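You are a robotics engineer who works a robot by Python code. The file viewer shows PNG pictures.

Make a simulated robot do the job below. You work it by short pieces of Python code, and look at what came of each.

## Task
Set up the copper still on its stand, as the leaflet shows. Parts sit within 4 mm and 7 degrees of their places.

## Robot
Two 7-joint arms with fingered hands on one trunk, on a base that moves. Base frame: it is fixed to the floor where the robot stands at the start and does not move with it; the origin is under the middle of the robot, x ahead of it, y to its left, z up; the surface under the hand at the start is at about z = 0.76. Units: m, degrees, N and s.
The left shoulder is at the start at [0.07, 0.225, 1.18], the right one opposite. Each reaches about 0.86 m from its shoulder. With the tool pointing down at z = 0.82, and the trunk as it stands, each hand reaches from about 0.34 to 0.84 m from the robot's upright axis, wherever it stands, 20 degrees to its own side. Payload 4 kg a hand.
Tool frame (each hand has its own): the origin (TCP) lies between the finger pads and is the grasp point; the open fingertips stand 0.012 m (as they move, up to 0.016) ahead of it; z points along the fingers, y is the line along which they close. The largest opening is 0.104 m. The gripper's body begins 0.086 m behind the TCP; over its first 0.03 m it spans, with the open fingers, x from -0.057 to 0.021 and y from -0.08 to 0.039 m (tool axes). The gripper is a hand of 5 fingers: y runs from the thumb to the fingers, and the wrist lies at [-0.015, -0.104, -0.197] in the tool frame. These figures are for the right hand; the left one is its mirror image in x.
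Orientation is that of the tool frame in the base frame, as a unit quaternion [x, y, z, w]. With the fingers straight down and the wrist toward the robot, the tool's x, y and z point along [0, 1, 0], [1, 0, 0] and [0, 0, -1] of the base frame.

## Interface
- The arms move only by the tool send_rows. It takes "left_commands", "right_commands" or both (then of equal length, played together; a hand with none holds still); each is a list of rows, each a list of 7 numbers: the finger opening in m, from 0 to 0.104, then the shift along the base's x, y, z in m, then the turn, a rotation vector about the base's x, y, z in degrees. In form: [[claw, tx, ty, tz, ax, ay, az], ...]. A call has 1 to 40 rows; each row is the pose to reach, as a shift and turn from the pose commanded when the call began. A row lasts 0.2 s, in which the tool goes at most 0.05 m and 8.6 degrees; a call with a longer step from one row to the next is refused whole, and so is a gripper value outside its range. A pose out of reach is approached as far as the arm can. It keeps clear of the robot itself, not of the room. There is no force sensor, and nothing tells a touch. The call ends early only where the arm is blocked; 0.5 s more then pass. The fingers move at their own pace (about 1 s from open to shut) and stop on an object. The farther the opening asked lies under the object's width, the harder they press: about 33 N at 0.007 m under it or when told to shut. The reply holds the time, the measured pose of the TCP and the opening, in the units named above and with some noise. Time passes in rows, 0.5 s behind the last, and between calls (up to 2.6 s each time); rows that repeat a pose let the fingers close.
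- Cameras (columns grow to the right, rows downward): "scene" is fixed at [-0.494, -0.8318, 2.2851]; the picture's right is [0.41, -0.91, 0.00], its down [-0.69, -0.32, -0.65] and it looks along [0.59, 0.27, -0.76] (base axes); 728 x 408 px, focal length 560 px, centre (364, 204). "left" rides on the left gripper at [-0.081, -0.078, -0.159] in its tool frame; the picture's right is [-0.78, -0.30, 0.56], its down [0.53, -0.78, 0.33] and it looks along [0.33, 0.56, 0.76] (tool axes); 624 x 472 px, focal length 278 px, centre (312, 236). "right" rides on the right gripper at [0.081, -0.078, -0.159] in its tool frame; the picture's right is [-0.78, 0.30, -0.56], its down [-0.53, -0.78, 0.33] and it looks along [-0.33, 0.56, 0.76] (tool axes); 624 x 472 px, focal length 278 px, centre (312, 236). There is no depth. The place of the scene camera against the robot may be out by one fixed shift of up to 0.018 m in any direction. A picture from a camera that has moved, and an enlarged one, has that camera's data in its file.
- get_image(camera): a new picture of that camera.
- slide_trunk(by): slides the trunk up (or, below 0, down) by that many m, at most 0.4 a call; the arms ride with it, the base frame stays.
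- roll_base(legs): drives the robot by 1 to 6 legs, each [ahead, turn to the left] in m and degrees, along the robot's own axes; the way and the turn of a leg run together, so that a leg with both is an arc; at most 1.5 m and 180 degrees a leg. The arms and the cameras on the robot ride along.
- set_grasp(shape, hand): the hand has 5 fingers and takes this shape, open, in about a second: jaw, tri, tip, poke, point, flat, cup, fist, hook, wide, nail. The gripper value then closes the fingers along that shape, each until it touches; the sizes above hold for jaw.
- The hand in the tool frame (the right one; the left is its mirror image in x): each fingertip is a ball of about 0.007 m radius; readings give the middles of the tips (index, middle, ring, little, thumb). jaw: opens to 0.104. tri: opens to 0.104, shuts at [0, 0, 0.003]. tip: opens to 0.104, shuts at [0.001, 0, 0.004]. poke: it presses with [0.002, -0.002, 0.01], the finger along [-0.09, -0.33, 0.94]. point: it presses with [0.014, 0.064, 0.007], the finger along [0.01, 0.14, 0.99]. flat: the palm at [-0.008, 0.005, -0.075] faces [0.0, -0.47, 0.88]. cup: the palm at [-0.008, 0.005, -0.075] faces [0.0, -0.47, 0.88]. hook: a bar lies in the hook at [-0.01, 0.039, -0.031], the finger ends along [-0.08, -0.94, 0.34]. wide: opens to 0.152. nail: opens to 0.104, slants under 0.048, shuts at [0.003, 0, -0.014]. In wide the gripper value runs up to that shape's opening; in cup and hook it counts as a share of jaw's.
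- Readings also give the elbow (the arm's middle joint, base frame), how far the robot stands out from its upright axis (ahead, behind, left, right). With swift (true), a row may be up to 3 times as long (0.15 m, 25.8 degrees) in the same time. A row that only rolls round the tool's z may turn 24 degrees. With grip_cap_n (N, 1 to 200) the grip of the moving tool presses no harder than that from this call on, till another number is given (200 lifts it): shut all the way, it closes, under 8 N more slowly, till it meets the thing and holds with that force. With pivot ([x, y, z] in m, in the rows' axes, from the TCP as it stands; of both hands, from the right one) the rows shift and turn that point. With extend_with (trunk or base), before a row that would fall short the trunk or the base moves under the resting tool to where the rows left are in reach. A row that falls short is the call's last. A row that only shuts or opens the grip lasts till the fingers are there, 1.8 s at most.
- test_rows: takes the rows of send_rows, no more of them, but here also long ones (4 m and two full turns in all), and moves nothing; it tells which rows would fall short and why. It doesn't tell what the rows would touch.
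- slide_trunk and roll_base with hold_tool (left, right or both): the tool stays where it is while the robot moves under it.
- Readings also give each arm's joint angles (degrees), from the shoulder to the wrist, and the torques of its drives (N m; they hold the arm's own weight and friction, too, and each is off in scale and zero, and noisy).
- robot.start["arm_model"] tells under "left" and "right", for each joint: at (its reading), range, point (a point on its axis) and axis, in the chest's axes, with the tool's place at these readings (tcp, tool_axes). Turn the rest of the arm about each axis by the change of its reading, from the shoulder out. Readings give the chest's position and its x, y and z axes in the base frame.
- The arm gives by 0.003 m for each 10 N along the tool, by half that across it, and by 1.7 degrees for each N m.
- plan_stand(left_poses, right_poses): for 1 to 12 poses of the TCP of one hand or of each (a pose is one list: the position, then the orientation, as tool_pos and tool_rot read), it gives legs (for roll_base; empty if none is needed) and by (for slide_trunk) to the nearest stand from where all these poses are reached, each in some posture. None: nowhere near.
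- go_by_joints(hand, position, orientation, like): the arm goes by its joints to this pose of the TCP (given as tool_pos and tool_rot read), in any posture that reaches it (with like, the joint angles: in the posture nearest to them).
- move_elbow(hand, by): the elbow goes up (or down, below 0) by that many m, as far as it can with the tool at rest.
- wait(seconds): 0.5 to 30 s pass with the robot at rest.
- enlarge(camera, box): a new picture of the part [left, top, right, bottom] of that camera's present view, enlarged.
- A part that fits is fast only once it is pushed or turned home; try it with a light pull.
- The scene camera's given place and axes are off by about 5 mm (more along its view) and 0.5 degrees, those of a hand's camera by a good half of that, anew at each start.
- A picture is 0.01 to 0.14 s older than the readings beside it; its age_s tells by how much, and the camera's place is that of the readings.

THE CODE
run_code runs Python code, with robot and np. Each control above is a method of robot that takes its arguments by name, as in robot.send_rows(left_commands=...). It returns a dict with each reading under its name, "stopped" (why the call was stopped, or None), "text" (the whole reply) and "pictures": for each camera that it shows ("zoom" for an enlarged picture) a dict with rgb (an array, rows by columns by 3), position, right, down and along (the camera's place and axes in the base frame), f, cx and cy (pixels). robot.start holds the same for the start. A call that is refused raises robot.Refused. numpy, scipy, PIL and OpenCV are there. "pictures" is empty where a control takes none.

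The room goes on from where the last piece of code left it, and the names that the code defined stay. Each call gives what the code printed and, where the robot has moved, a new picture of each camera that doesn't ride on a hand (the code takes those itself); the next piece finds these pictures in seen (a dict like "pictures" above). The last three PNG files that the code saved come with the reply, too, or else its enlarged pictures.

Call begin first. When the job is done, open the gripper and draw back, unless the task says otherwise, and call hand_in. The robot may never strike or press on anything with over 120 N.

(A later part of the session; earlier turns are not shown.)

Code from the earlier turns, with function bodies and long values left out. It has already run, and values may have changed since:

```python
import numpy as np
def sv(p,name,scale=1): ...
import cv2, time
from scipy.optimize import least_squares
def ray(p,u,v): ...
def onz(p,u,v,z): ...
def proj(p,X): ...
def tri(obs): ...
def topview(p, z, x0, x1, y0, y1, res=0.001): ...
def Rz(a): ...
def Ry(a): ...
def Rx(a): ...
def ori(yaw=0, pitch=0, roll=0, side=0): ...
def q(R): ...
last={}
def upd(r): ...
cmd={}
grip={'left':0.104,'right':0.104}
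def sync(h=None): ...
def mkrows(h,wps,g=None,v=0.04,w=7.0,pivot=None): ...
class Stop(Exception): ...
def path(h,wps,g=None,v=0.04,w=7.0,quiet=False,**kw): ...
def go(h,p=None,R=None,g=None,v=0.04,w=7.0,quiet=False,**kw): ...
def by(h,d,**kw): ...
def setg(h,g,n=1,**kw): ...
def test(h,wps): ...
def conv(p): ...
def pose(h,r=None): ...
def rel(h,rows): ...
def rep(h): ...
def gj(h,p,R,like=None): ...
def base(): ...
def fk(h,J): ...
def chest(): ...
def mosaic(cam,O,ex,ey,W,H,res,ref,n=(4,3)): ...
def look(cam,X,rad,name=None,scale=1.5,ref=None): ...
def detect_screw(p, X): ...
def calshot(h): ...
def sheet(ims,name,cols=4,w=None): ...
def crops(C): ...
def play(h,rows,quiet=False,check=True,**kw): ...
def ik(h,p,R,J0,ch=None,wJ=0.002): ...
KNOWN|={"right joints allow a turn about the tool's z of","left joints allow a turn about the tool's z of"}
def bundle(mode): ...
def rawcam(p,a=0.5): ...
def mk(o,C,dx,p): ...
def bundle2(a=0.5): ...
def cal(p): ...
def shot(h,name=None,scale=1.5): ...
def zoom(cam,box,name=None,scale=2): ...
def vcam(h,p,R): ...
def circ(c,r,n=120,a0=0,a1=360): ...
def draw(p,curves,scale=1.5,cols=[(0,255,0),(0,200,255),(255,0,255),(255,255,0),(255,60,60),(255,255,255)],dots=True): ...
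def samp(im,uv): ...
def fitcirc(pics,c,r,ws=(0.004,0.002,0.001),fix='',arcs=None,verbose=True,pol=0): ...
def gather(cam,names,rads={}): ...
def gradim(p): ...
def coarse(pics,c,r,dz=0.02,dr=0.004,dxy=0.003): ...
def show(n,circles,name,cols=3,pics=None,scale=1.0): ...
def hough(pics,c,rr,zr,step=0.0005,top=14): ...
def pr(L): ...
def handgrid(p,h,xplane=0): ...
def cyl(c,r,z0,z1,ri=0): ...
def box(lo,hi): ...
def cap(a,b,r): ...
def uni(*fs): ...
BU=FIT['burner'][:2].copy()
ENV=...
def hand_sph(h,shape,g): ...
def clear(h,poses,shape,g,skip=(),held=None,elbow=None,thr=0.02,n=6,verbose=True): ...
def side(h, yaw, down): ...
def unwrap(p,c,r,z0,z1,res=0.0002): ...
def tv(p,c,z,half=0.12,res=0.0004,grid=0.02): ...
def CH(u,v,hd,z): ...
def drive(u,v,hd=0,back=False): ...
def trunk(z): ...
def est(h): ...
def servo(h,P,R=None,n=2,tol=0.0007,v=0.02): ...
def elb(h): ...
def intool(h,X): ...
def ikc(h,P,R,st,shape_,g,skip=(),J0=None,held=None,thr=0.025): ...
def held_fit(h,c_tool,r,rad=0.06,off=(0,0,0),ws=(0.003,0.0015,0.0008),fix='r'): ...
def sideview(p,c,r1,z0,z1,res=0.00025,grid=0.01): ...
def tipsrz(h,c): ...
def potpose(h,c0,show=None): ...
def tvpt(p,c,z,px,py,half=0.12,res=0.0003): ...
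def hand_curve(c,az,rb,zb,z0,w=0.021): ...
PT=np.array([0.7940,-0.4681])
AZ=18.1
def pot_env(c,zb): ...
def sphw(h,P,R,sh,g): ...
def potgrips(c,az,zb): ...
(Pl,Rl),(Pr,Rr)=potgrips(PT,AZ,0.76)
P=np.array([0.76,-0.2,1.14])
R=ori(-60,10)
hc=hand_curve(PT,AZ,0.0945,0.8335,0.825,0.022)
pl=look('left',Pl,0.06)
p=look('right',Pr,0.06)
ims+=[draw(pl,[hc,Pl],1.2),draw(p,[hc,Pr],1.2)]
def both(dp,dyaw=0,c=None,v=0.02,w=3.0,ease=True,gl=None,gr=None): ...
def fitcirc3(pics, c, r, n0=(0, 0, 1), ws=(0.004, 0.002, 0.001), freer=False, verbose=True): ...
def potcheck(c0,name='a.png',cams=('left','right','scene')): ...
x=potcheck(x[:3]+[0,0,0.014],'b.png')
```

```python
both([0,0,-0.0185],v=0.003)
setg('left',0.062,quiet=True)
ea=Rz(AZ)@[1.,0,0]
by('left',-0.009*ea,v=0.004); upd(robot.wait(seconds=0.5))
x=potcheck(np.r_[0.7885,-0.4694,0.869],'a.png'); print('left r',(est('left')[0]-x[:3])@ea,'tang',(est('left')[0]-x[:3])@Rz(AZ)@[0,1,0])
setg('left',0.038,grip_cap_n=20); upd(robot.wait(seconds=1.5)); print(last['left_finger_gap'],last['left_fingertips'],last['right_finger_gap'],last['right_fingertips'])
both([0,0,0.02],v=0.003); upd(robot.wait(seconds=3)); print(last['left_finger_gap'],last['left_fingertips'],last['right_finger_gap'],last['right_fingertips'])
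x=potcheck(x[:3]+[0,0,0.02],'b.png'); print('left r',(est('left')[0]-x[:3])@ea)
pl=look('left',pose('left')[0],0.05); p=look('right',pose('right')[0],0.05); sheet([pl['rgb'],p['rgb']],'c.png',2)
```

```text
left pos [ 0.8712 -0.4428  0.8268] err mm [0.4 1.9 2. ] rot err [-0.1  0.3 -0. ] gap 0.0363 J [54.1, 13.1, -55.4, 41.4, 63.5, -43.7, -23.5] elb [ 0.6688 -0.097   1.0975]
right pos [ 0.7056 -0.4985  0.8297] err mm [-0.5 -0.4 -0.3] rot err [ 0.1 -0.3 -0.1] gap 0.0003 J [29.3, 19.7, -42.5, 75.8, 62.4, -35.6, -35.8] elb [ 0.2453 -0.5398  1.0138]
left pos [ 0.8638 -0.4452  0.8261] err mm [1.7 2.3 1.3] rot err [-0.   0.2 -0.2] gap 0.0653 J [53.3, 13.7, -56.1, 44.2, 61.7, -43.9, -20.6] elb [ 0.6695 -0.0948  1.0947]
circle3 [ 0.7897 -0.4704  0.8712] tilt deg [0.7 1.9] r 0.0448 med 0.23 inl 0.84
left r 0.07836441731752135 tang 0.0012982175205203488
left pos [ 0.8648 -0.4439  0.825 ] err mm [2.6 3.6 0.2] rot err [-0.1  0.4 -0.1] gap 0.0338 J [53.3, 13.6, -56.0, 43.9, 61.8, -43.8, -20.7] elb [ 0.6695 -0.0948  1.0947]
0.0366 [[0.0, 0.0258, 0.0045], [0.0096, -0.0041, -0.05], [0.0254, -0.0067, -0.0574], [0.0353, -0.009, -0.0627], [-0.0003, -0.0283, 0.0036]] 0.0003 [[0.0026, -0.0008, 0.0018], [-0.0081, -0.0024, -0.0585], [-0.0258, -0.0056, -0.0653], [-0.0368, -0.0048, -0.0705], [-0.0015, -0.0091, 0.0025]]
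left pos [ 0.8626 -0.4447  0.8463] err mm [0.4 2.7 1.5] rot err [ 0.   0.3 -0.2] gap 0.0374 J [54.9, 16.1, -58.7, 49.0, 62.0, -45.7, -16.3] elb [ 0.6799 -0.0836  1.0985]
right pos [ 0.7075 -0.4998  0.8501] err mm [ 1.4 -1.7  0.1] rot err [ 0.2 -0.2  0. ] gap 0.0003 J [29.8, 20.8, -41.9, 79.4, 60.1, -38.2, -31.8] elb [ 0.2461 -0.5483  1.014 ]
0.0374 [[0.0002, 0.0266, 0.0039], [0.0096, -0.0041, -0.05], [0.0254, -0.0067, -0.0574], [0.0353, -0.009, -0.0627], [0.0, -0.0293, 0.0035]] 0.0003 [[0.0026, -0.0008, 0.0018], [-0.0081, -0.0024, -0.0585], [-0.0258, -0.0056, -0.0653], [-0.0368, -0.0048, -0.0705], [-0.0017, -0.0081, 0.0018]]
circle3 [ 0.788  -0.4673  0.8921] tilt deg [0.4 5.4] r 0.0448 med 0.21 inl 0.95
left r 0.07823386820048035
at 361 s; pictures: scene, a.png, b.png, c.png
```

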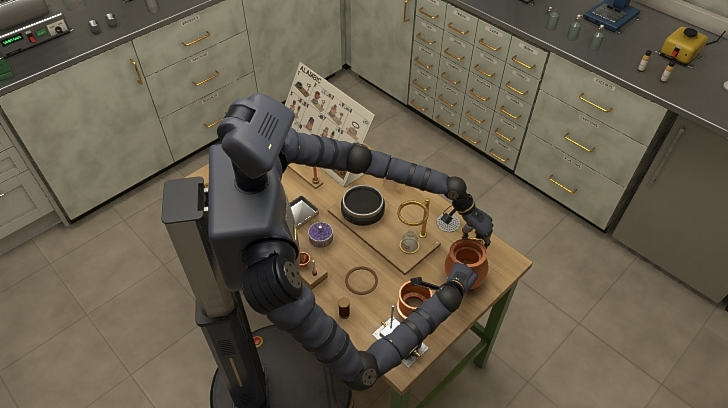

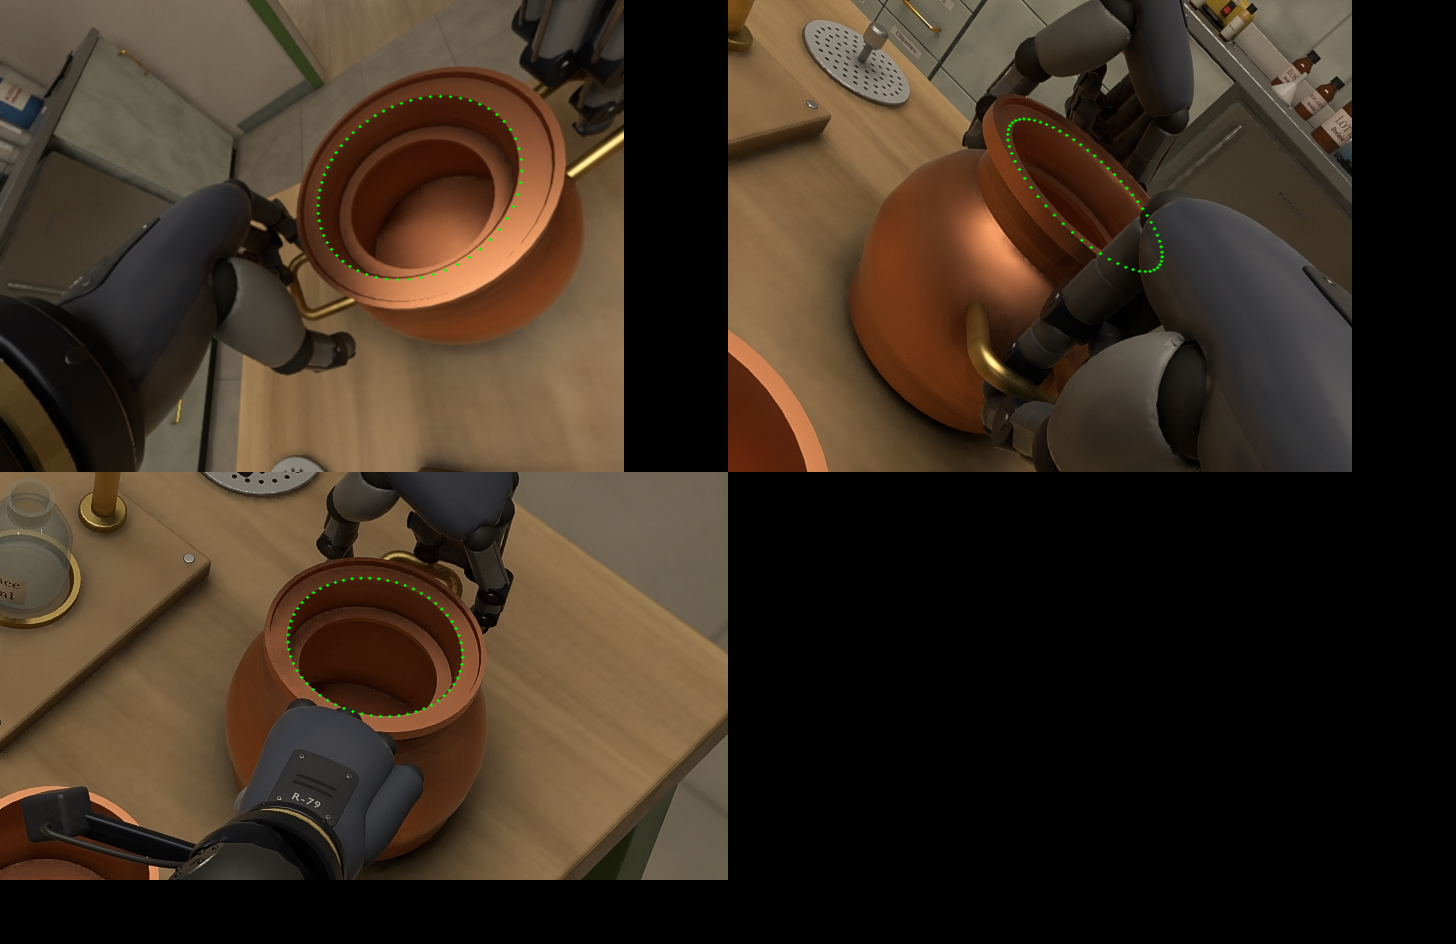

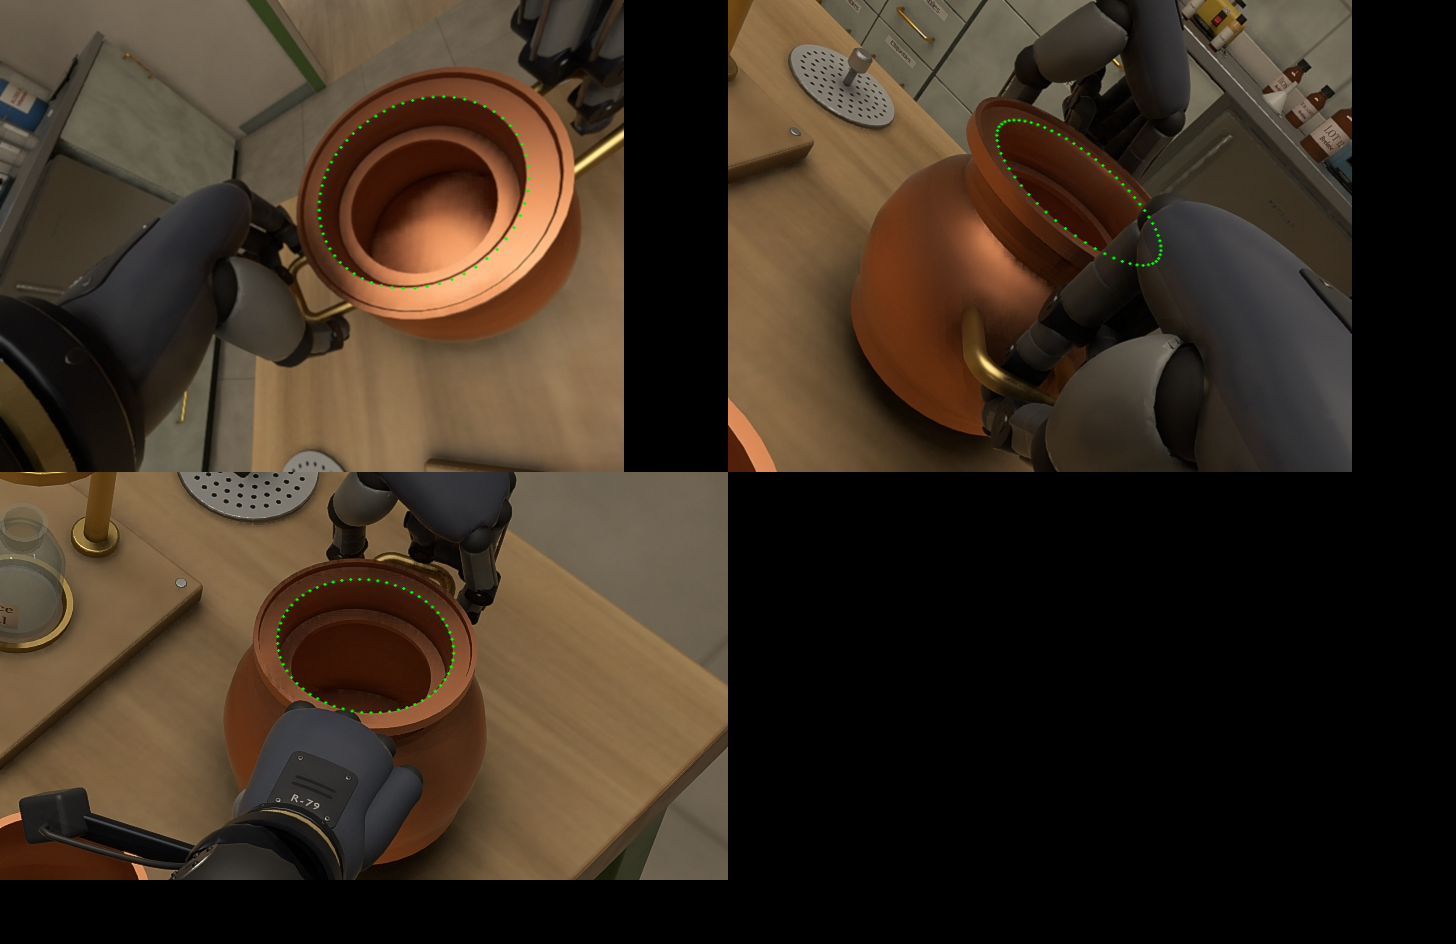

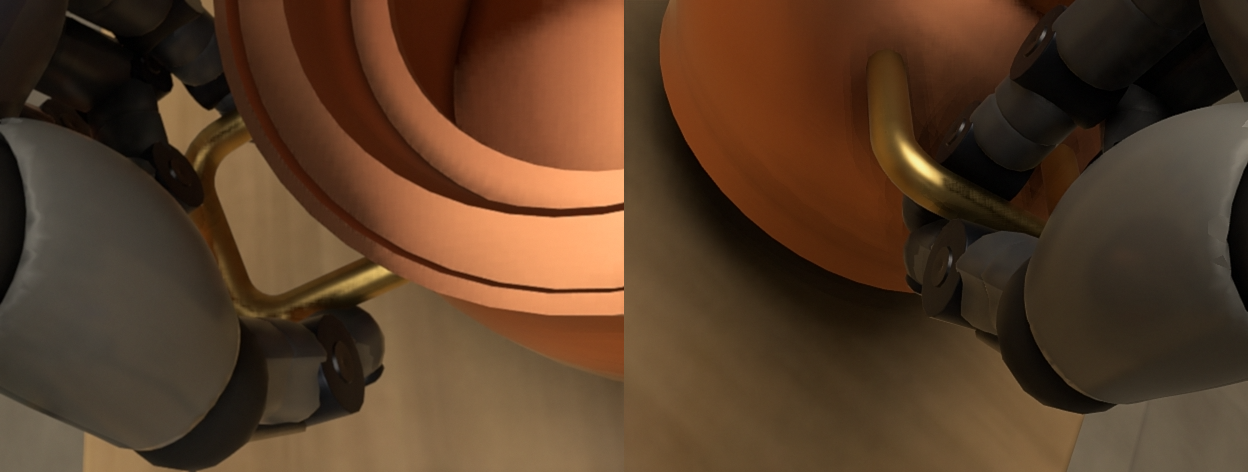

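```python
setg('left',0.031,grip_cap_n=20); upd(robot.wait(seconds=1.5)); print(last['left_finger_gap'],last['left_fingertips'])
x=potcheck(x[:3],'a.png')
c=x[:3].copy()
both([0,0,0.005],8,c,w=2); both([0,0,0],-8,c,w=2); upd(robot.wait(seconds=3)); print(last['left_finger_gap'],last['left_fingertips'],last['right_finger_gap'],last['right_fingertips'])
x=potcheck(x[:3]+[0,0,0.005],'b.png'); print('left r',(est('left')[0]-x[:3])@ea, intool('left',x[:3]), intool('right',x[:3]))
pl=look('left',pose('left')[0],0.05); p=look('right',pose('right')[0],0.05); sheet([pl['rgb'],p['rgb']],'c.png',2)
```

```text
left pos [ 0.864  -0.4451  0.8456] err mm [1.8 2.4 0.8] rot err [ 0.1  0.2 -0. ] gap 0.031 J [54.9, 16.1, -58.7, 48.9, 61.9, -45.7, -16.1] elb [ 0.6799 -0.0836  1.0985]
0.0322 [[-0.0008, 0.0196, 0.0026], [0.0086, -0.0016, -0.0575], [0.0245, -0.0039, -0.065], [0.0375, -0.0058, -0.0699], [-0.0001, -0.0242, 0.0033]]
circle3 [ 0.7848 -0.4647  0.8958] tilt deg [-2.5  6.7] r 0.0448 med 0.32 inl 0.80
left pos [ 0.8603 -0.4353  0.8503] err mm [1.3 1.6 0.5] rot err [ 0.2  0.2 -0.1] gap 0.0319 J [53.1, 19.0, -59.4, 56.8, 52.0, -46.9, 0.8] elb [ 0.6802 -0.0621  1.0949]
right pos [ 0.7119 -0.5099  0.8559] err mm [ 0.4 -1.3  0.9] rot err [ 0.4 -0.2 -0.2] gap 0.0003 J [34.5, 20.5, -42.1, 72.6, 75.0, -43.0, -48.0] elb [ 0.2608 -0.5589  1.0262]
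left pos [ 0.8634 -0.4457  0.85  ] err mm [1.2 1.8 0.2] rot err [0.  0.1 0.1] gap 0.0318 J [55.1, 16.2, -58.5, 49.7, 61.2, -46.3, -15.2] elb [ 0.6794 -0.084   1.1032]
right pos [ 0.706  -0.4967  0.8545] err mm [ 0.   1.4 -0.5] rot err [ 0.6 -0.   0.2] gap 0.0003 J [30.2, 21.1, -42.2, 80.0, 60.3, -38.5, -30.8] elb [ 0.2459 -0.5482  1.0174]
0.0305 [[0.0, 0.021, 0.0045], [0.0073, -0.0035, -0.0575], [0.0248, -0.0054, -0.0638], [0.0369, -0.0064, -0.0685], [0.0008, -0.0249, 0.0026]] 0.0003 [[0.003, -0.002, 0.002], [-0.0081, -0.0024, -0.0585], [-0.0258, -0.0056, -0.0653], [-0.0368, -0.0048, -0.0705], [-0.0017, -0.0081, 0.0018]]
circle3 [ 0.7839 -0.4617  0.9011] tilt deg [-1.1  0.1] r 0.0448 med 0.34 inl 0.75
left r 0.08077079838619951 [-0.0806 -0.0095 -0.0502] [ 0.0089  0.0954 -0.0151]
at 370 s; pictures: scene, a.png, b.png, c.png
```

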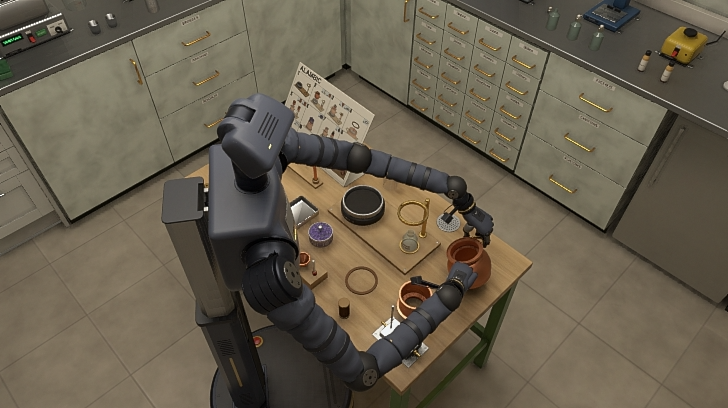

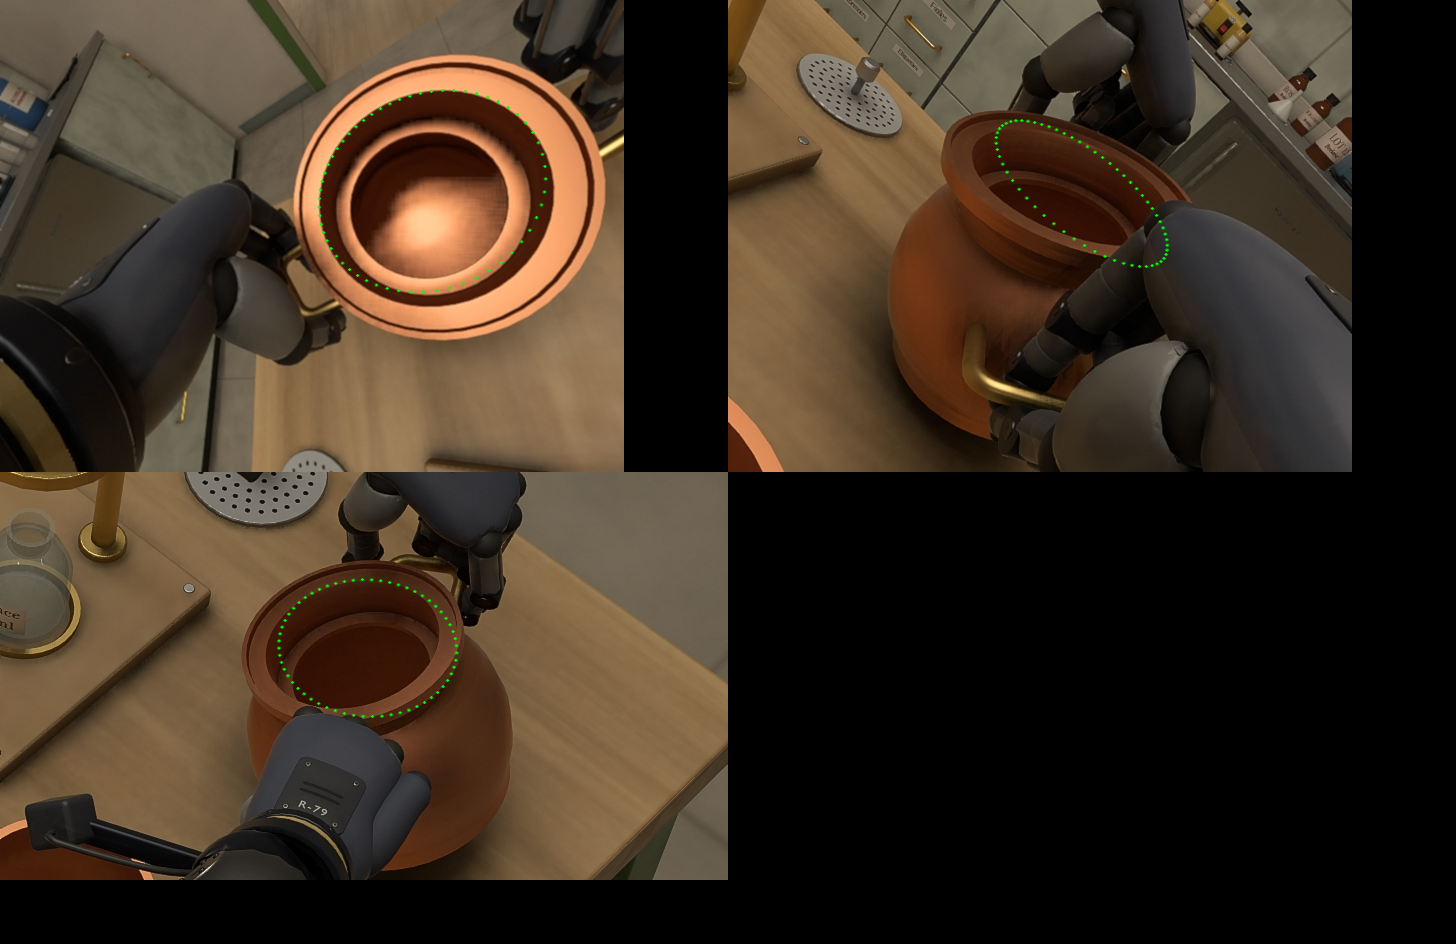

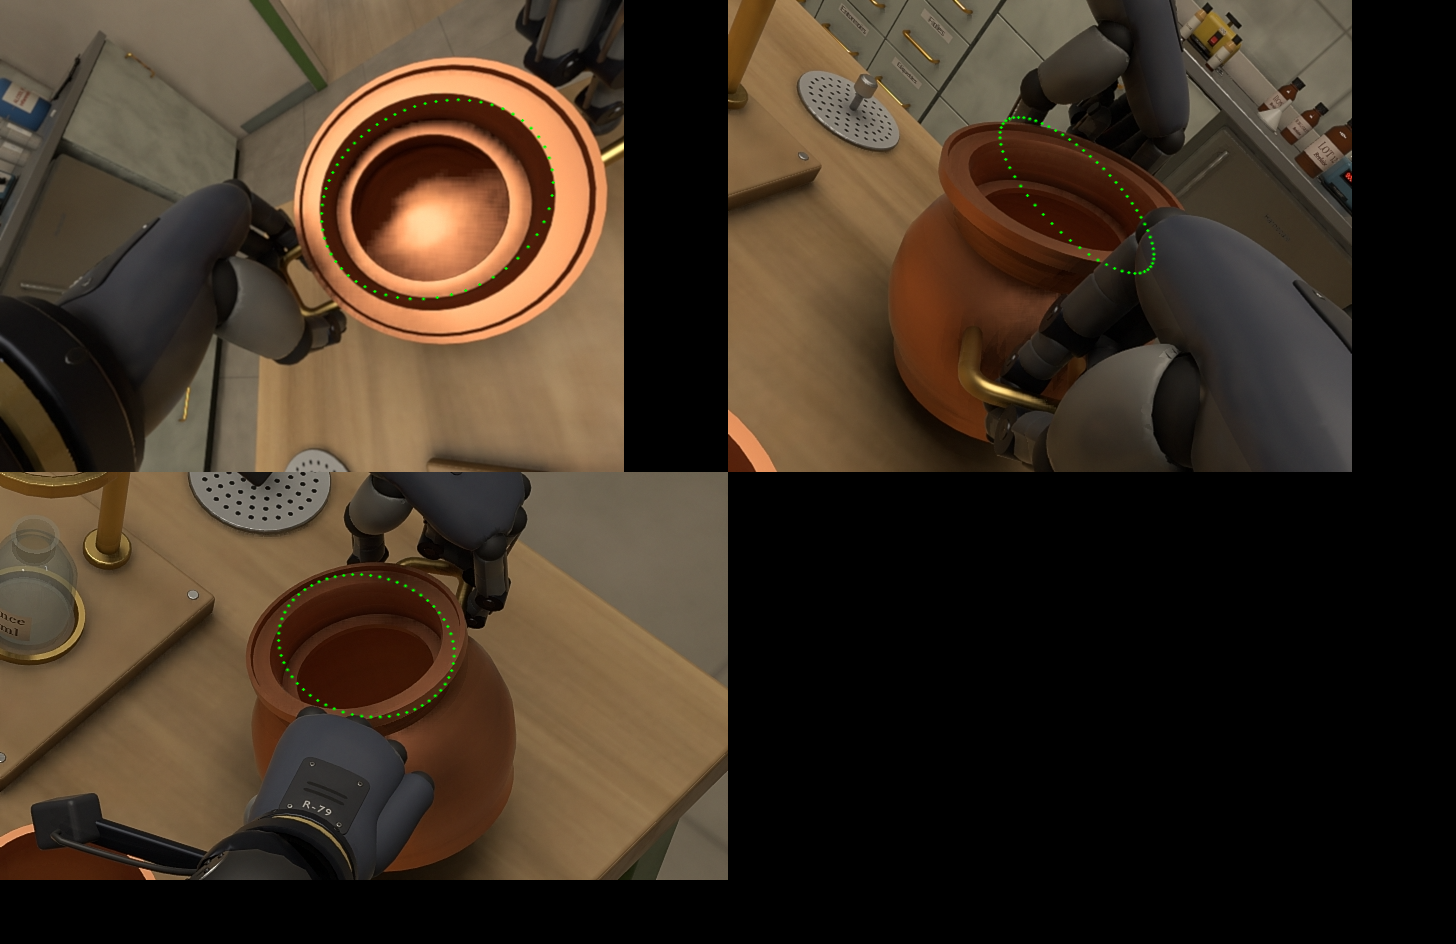

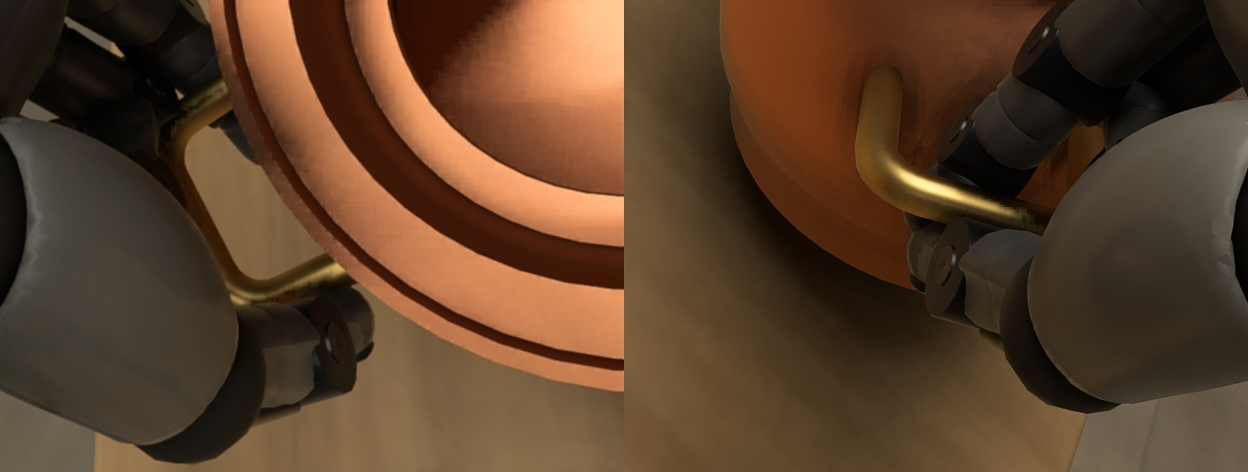

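```python
both([0,0,-0.008],v=0.003)
setg('left',0.0355,quiet=True); upd(robot.wait(seconds=0.5)); setg('left',0.040); upd(robot.wait(seconds=2)); print(last['left_finger_gap'],last['left_fingertips'])
def potcheck(c0,name='a.png',cams=('left','right','scene'),n0=(0,0,1)):
    pics=[look(h,np.array(c0)-[0,0,0.02],0.12) for h in cams]; pics=[p for p in pics if p is not None]
    # coarse search on gradient maps
    from scipy.optimize import differential_evolution as de
    t=np.radians(np.arange(0,360,6.)); c0=np.array(c0)
    def sc(Y):
        Y=Y.T; n=np.c_[Y[:,3:5],np.ones(len(Y))]; n/=np.linalg.norm(n,axis=1,keepdims=True); a=np.cross([0,1,0],n); a/=np.linalg.norm(a,axis=1,keepdims=True); b=np.cross(n,a)
        D=np.cos(t)[None,:,None]*a[:,None]+np.sin(t)[None,:,None]*b[:,None]; s=0
        for r_,dz in ((0.0448,0),(0.036,-0.022),(0.0555,0.0015)):
            P=(c0+Y[:,:3]+dz*n)[:,None]+r_*D
            for p in pics: s=s+samp(gradim(p),proj(p,P)).mean(1)
        return -s
    o=de(sc,[(-0.015,0.015)]*3+[(-0.3,0.3)]*2,vectorized=True,updating='deferred',popsize=60,maxiter=150,seed=0,polish=False,tol=1e-4).x
    x,cv_=fitcirc3(pics,c0+o[:3],0.0448,n0=(o[3],o[4],1),ws=(0.0015,0.001)); sheet([draw(p,[cv_],1) for p in pics],name,2); return x
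x=potcheck([0.787,-0.467,0.887],'a.png')
pl=look('left',pose('left')[0],0.05); p=look('right',pose('right')[0],0.05); sheet([pl['rgb'],p['rgb']],'c.png',2)
```

```text
left pos [ 0.8641 -0.4457  0.8424] err mm [1.9 1.8 0.6] rot err [ 0.  -0.1 -0. ] gap 0.0311 J [54.7, 15.7, -58.4, 48.3, 61.5, -45.4, -16.4] elb [ 0.6819 -0.0857  1.0992]
right pos [ 0.7066 -0.4974  0.8476] err mm [0.5 0.6 0.6] rot err [ 0.6 -0.   0.2] gap 0.0003 J [30.0, 20.8, -42.4, 78.9, 61.0, -37.8, -32.0] elb [ 0.2478 -0.5492  1.0141]
left pos [ 0.8628 -0.4462  0.8434] err mm [0.6 1.3 1.6] rot err [0.1 0.1 0.1] gap 0.0405 J [54.7, 15.6, -58.4, 48.1, 61.5, -45.4, -16.5] elb [ 0.6792 -0.0871  1.0998]
0.0394 [[-0.0002, 0.0239, 0.0032], [0.0084, -0.0038, -0.0507], [0.0251, -0.0055, -0.0577], [0.0361, -0.0075, -0.0642], [-0.0006, -0.0246, 0.0027]]
circle3 [ 0.7853 -0.4564  0.883 ] tilt deg [-4.5 18.1] r 0.0448 med 0.26 inl 0.85
at 375 s; pictures: scene, a.png, c.png
```

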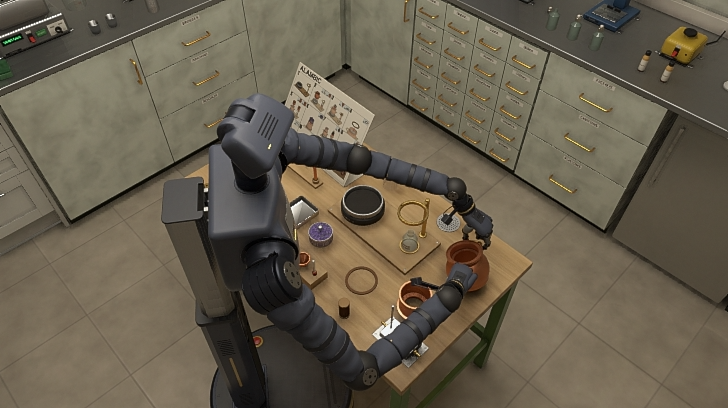

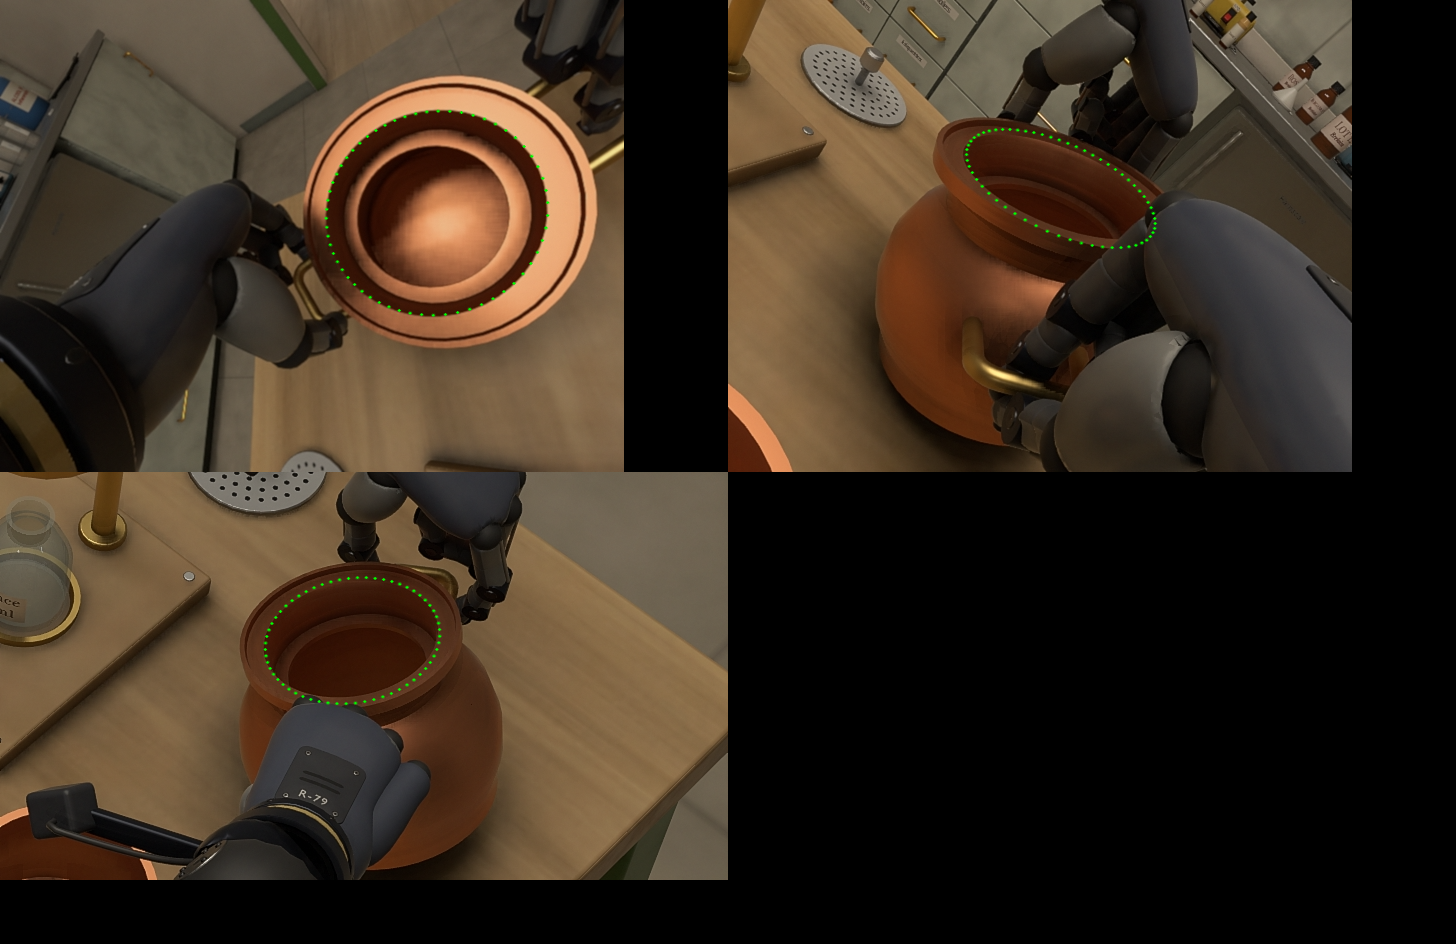

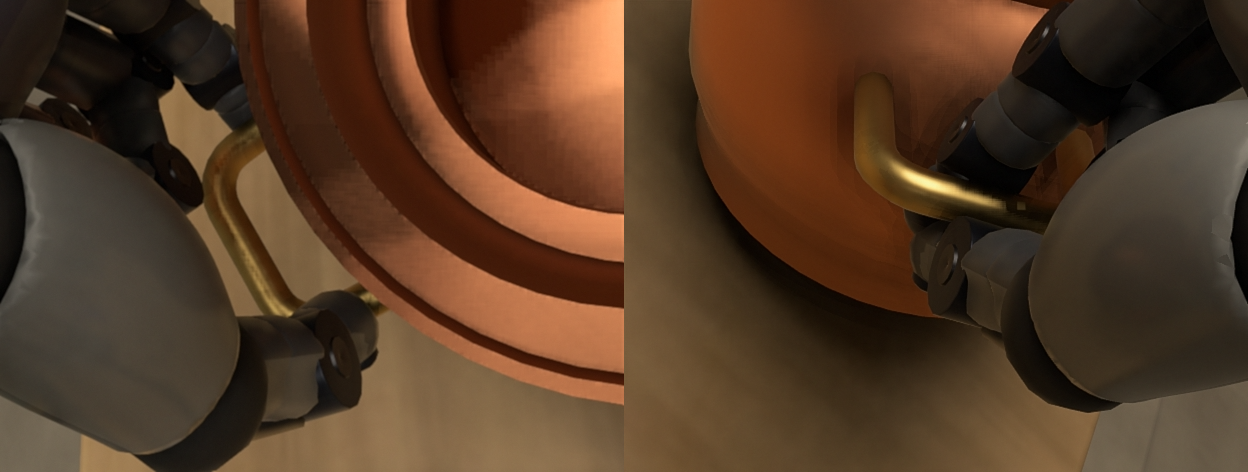

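```python
both([0,0,-0.006],v=0.002)
setg('left',0.047,quiet=True); upd(robot.wait(seconds=0.5)); setg('left',0.07)
by('right',[0,0,-0.011],v=0.002); upd(robot.wait(seconds=1))
x=potcheck([0.787,-0.467,0.872],'a.png')
def potgrips(c,az,zb):
    d=zb-0.76; Q=Rz(az); c3=np.r_[c[:2],0]
    Rr=ori(az,20); Pr=c3+Q@[-0.0945,0,0.8335+d]+Rr@[0,0.004,0.004]
    Rl=ori(az,-20); Pl=c3+Q@[0.0945,0,0.8335+d]+Rl@[0,0.002,0.004]
    return (Pl,Rl),(Pr,Rr)
JL=[50,10,-55,60,20,-90,90]
for st,c,az,zb in [((0.229,-0.138,-34,1.28),x,AZ,0.76),((0.29,-0.18,-34,1.28),x,AZ,0.76),((0.29,-0.18,-34,1.28),x,AZ,0.995),((0.29,-0.18,25,1.3),BU,90,0.995),((0.29,-0.18,25,1.3),BU,90,0.8175),((0.29,-0.18,38,1.3),BU,90,0.995),((0.29,-0.18,38,1.3),BU,90,0.8175)]:
    (Pl,Rl),(Pr,Rr)=potgrips(c,az,zb); ENV['pot']=pot_env(c,zb); print(st,az,zb)
    ikc('left',Pl,Rl,st,'tip',0.02,J0=JL,thr=0.04); ikc('right',Pr,Rr,st,'tip',0.01,thr=0.04)
ENV['pot']=pot_env(x,0.76)
a,ra=sphw('left',Pl,Rl,'tip',0.02); b,rb=sphw('right',Pr,Rr,'tip',0.02)
print('hand-hand',(np.linalg.norm(a[:,None]-b[None],axis=2)-ra[:,None]-rb[None]).min())
```

```text
left pos [ 0.8628 -0.4482  0.8358] err mm [ 0.7 -0.7 -0. ] rot err [0.1 0.1 0.1] gap 0.0406 J [54.5, 14.9, -58.4, 46.9, 61.5, -44.7, -17.1] elb [ 0.6768 -0.0867  1.0972]
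right pos [ 0.7053 -0.4975  0.8404] err mm [-0.7  0.5 -0.6] rot err [0.5 0.1 0.3] gap 0.0003 J [29.8, 20.5, -42.7, 77.7, 61.7, -37.0, -33.3] elb [ 0.2479 -0.5464  1.0113]
left pos [ 0.8628 -0.4486  0.8361] err mm [ 0.6 -1.1  0.3] rot err [ 0.  -0.1 -0. ] gap 0.0737 J [54.4, 14.9, -58.3, 46.9, 61.6, -44.6, -17.2] elb [ 0.6795 -0.0898  1.098 ]
right pos [ 0.7041 -0.4988  0.8298] err mm [-1.9 -0.8 -0.2] rot err [ 0.6 -0.   0.2] gap 0.0003 J [29.5, 20.1, -42.9, 76.0, 63.1, -35.9, -35.5] elb [ 0.2444 -0.5441  1.0098]
circle3 [ 0.7892 -0.4724  0.8731] tilt deg [2.9 2.1] r 0.0448 med 0.23 inl 0.85
(0.229, -0.138, -34, 1.28) 18.1 0.76
  J [ 66.  -9. -47.   7.  24. -63.  74.] e 11.7 3.2 elb [ 0.628  -0.2122  1.1625] clear: pot 8mm @0.00 [  0 -17   3]
  J [ 26.  16. -35.  75.  61. -40. -41.] e 0.0 0.0 elb [ 0.245  -0.5193  1.0009] clear: pot 1mm @0.00 [  6  38 -34]
(0.29, -0.18, -34, 1.28) 18.1 0.76
  J [ 52.   7. -52.  50.  25. -85.  85.] e 0.0 0.0 elb [ 0.7075 -0.1622  1.0854] clear: pot 8mm @0.00 [  0 -17   3]
  J [ 20.  27. -44.  92.  52. -34. -23.] e 0.0 0.0 elb [ 0.2424 -0.5857  1.0038] clear: pot 1mm @0.00 [  6  38 -34]
(0.29, -0.18, -34, 1.28) 18.1 0.995
  J [  69.   12.  -49.   69.   37. -113.   87.] e 0.0 0.0 elb [ 0.7602 -0.1604  1.1754] clear: pot 8mm @0.00 [  0 -17   3]
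  J [ 35.  27. -33. 116.  51. -68.  -1.] e 0.0 0.0 elb [ 0.2982 -0.6264  1.0463] clear: pot 1mm @0.00 [  6  38 -34]
(0.29, -0.18, 25, 1.3) 90 0.995
  J [  78.   14.  -77.   92.   67. -113.  138.] e 0.0 0.0 elb [0.5219 0.2421 1.235 ] clear: pot 8mm @0.00 [  0 -17   3]
  J [ 11.  40.  -5. 126.  80. -74. -29.] e 0.0 0.0 elb [ 0.6003 -0.5153  1.0547] clear: pot 1mm @0.00 [  6  38 -34]
(0.29, -0.18, 25, 1.3) 90 0.8175
  J [  39.    4.  -53.   82.   17. -111.  113.] e 0.0 0.0 elb [0.4549 0.1509 1.0528] clear: pot 8mm @0.00 [  0 -17   3]
  J [ -2.  34. -13. 108.  77. -57. -56.] e 0.0 0.0 elb [ 0.5333 -0.515   1.0241] clear: ring 10mm @0.00 [ -15  -35 -120], post 22mm @0.00 [ -15  -72 -154], pot 1mm @0.00 [  6  38 -34]
(0.29, -0.18, 38, 1.3) 90 0.995
  J [  76.   -5.  -75.   78.   58. -113.  126.] e 0.0 0.0 elb [0.4861 0.1998 1.2246] clear: pot 8mm @0.00 [  0 -17   3]
  J [ -7.  30.  25. 134.  80. -86. -32.] e 0.0 0.0 elb [ 0.5783 -0.4618  1.02  ] clear: pot 1mm @0.00 [  6  38 -34]
(0.29, -0.18, 38, 1.3) 90 0.8175
  J [  44.  -11.  -60.   66.   17. -104.  108.] e 0.0 0.0 elb [0.4382 0.1203 1.0782] clear: pot 8mm @0.00 [  0 -17   3]
  J [-21.  28.  12. 114.  78. -62. -61.] e 0.0 0.0 elb [ 0.5137 -0.492   1.0231] clear: ring 10mm @0.00 [ -15  -35 -120], post 22mm @0.00 [ -15  -72 -154], pot 1mm @0.00 [  6  38 -34]
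hand-hand 0.12013483881116424
at 382 s; pictures: scene, a.png
```

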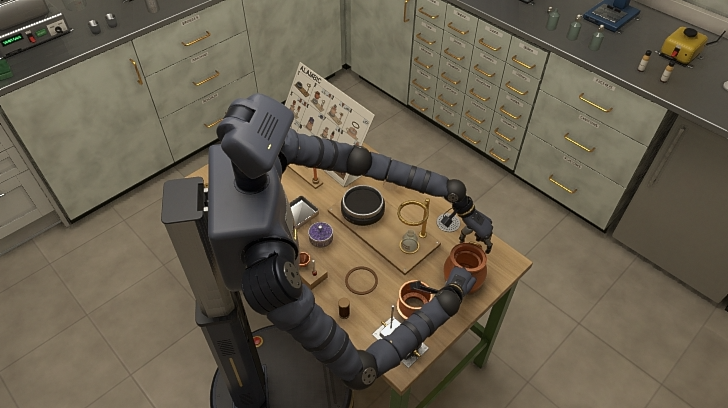

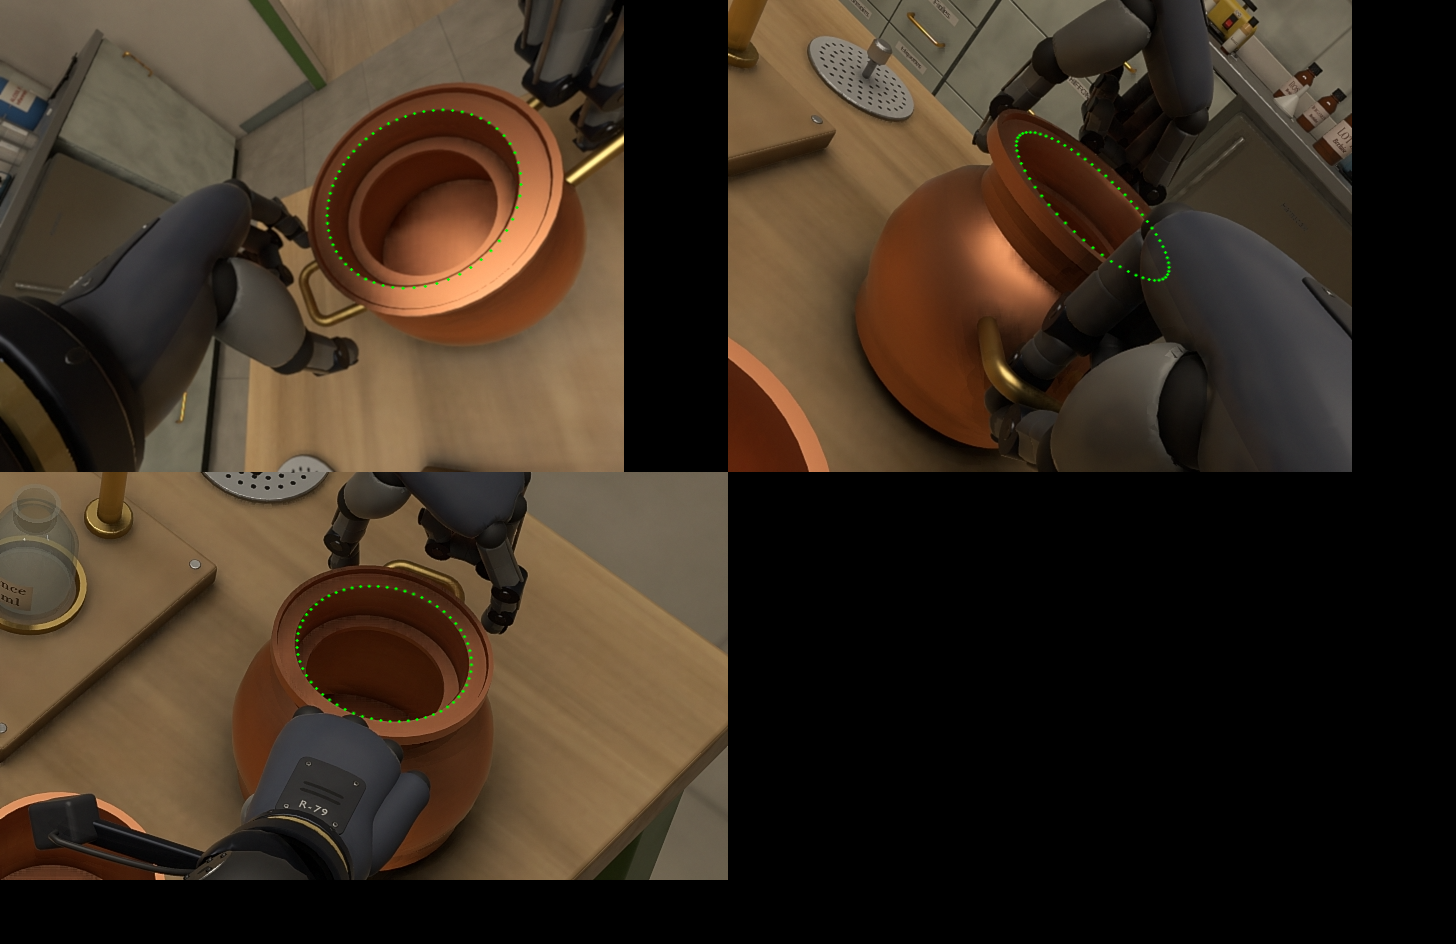

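```python
def potgrips(c,az,zb):
    d=zb-0.76; Q=Rz(az); c3=np.r_[c[:2],0]
    Rr=ori(az,20); Pr=c3+Q@[-0.0945,0,0.8335+d]+Rr@[0,0.004,0.004]
    Rl=ori(az,-12); Pl=c3+Q@[0.0945,0,0.8335+d]+Rl@[0,0.002,0.004]
    return (Pl,Rl),(Pr,Rr)
c0=np.array([0.786,-0.474])
for st,c,az,zb in [((0.27,-0.166,-34,1.27),c0,AZ,0.76),((0.27,-0.166,-34,1.43),c0,AZ,0.99),((0.27,-0.166,18,1.43),BU+[0.11,0.0],70,0.99),((0.27,-0.166,30,1.43),BU,90,0.99),((0.27,-0.166,30,1.36),BU,90,0.8175),((0.27,-0.166,22,1.40),BU,90,0.8175),((0.27,-0.166,22,1.43),BU,90,0.99)]:
    (Pl,Rl),(Pr,Rr)=potgrips(c,az,zb); ENV['pot']=pot_env(c,zb); print(st,az,zb)
    ikc('left',Pl,Rl,st,'tip',0.02,J0=JL,thr=0.04); ikc('right',Pr,Rr,st,'tip',0.01,thr=0.04)
ENV['pot']=pot_env(c0,0.76)
```

```text
(0.27, -0.166, -34, 1.27) 18.1 0.76
  J [ 55.   3. -56.  46.  19. -83.  88.] e 0.0 0.0 elb [ 0.6839 -0.1705  1.0877] clear: pot 3mm @0.00 [ -2 -35 -41]
  J [ 22.  25. -41.  89.  55. -37. -27.] e 0.0 0.0 elb [ 0.2379 -0.5681  0.993 ] clear: pot 1mm @0.00 [  6  38 -34]
(0.27, -0.166, -34, 1.43) 18.1 0.99
  J [ 58.   7. -54.  56.  21. -94.  88.] e 0.0 0.0 elb [ 0.7018 -0.1596  1.2631] clear: pot 3mm @0.00 [ -2 -35 -41]
  J [ 25.  27. -38.  99.  51. -46. -18.] e 0.0 0.0 elb [ 0.2416 -0.5833  1.1639] clear: pot 1mm @0.00 [  6  38 -34]
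(0.27, -0.166, 18, 1.43) 70 0.99
  J [ 61.  -8. -56.  42.  19. -92.  93.] e 0.0 0.0 elb [0.5617 0.0993 1.2834] clear: leaflet -1mm @0.00 [ -3  29 -13], pot 3mm @0.00 [ -2 -35 -41]
  J [ 16.  34. -24. 101.  66. -50. -34.] e 0.0 0.0 elb [ 0.5518 -0.4972  1.1681] clear: pot 1mm @0.00 [  6  38 -34]
(0.27, -0.166, 30, 1.43) 90 0.99
  J [  52.   -5.  -67.   72.   24. -113.  119.] e 0.0 0.0 elb [0.4706 0.1543 1.2369] clear: pot 3mm @0.00 [ -2 -35 -41]
  J [ -8.  34.   3. 113.  79. -66. -54.] e 0.0 0.0 elb [ 0.5205 -0.4933  1.156 ] clear: pot 1mm @0.00 [  6  38 -34]
(0.27, -0.166, 30, 1.36) 90 0.8175
  J [ 42. -10. -62.  58.  10. -99. 115.] e 0.0 0.0 elb [0.4469 0.113  1.1266] clear: pot 3mm @0.00 [ -2 -35 -41]
  J [ -8.  28.  -1.  98.  80. -60. -72.] e 0.0 0.0 elb [ 0.4992 -0.4695  1.0678] clear: ring 10mm @0.00 [ -15  -35 -120], post 22mm @0.00 [ -15  -72 -154], pot 1mm @0.00 [  6  38 -34]
(0.27, -0.166, 22, 1.4) 90 0.8175
  J [ 38.  -1. -59.  61.   9. -97. 118.] e 0.0 0.0 elb [0.4545 0.124  1.1457] clear: pot 3mm @0.00 [ -2 -35 -41]
  J [  2.  23. -12.  85.  79. -60. -79.] e 0.0 0.0 elb [ 0.4931 -0.4519  1.0951] clear: ring 10mm @0.00 [ -15  -35 -120], post 22mm @0.00 [ -15  -72 -154], pot 1mm @0.00 [  6  38 -34]
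(0.27, -0.166, 22, 1.43) 90 0.99
  J [  57.    7.  -73.   82.   36. -113.  130.] e 0.0 0.0 elb [0.5    0.1951 1.2537] clear: pot 3mm @0.00 [ -2 -35 -41]
  J [  5.  34. -12. 108.  78. -65. -53.] e 0.0 0.0 elb [ 0.5256 -0.4996  1.1563] clear: pot 1mm @0.00 [  6  38 -34]
at 382 s; pictures: none, as the robot has not moved
```

```python
by('right',[0,0,-0.003],v=0.002,quiet=True); setg('right',0.012,quiet=True); setg('right',0.022); upd(robot.wait(seconds=0.5))
by('right',-0.05*cmd['right'][1][:,2],v=0.012,quiet=True); by('right',[-0.03,-0.01,0.06],v=0.025)
by('left',[0.005,0,0.12],v=0.02); by('left',[-0.05,0.03,0.06],v=0.025)
r=upd(robot.roll_base(legs=[[0.055,0]])); sync(); print(r['stopped'],base())
setg('left',0.02,quiet=True)
upd(robot.wait(seconds=0.5)); pics=[look(h,np.r_[c0,0.85],0.13) for h in ('left','right','scene')]
c,rr=coarse(pics,np.r_[c0,0.869],0.0448,0.0,0.0,0.012); x=fitcirc(pics,c,0.0448,ws=(0.002,0.001),fix='r'); PT=x[:2].copy()
def fit_az(pics,c,zb,az0,span=15):
    best=[]
    for az in np.arange(az0-span,az0+span,0.25):
        hc=hand_curve(c,az,0.0945,zb+0.0735,zb+0.065,0.022); s=0
        for p in pics:
            im=np.asarray(p['rgb']).astype(np.float32); yv=(im[...,1]-im[...,2])/(im[...,0]+20)*np.clip((im[...,1]/(im[...,0]+1)-0.6)*8,0,1)
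            s+=samp(yv,proj(p,hc)[None]).mean()
        best.append((s,az))
    return max(best)[1]
AZ=fit_az(pics,PT,0.76,16); print('az',AZ)
sheet([draw(p,[hand_curve(PT,AZ,0.0945,0.8335,0.825,0.022)],1) for p in pics],'a.png',2)
```

```text
right pos [ 0.7058 -0.4983  0.827 ] err mm [-0.2 -0.2  0. ] rot err [ 0.5 -0.1  0.1] gap 0.0218 J [29.5, 19.9, -43.0, 75.3, 63.6, -35.5, -36.3] elb [ 0.2443 -0.5415  1.0122]
right pos [ 0.6614 -0.5128  0.9348] err mm [1.5 0.3 0.7] rot err [ 0.4 -0.3  0. ] gap 0.0224 J [29.2, 30.5, -37.9, 98.1, 58.4, -47.7, -19.4] elb [ 0.201  -0.5836  1.0329]
left pos [ 0.8678 -0.4468  0.9561] err mm [0.6 0.7 0.3] rot err [ 0.  -0.1 -0. ] gap 0.0737 J [61.7, 21.1, -57.4, 61.5, 61.0, -57.8, -7.5] elb [ 0.7051 -0.0678  1.1382]
left pos [ 0.8177 -0.4156  1.0176] err mm [0.5 1.9 1.8] rot err [-0.2 -0.1  0.1] gap 0.0737 J [61.1, 29.6, -56.1, 84.4, 58.3, -67.5, 6.4] elb [ 0.718  -0.02    1.1461]
None [  0.2774  -0.171  -34.5   ]
circle [ 0.7887 -0.473   0.8699] r 0.0448 med|e| 0.14 inl 0.95
az 19.75
at 395 s; pictures: scene, a.png
```

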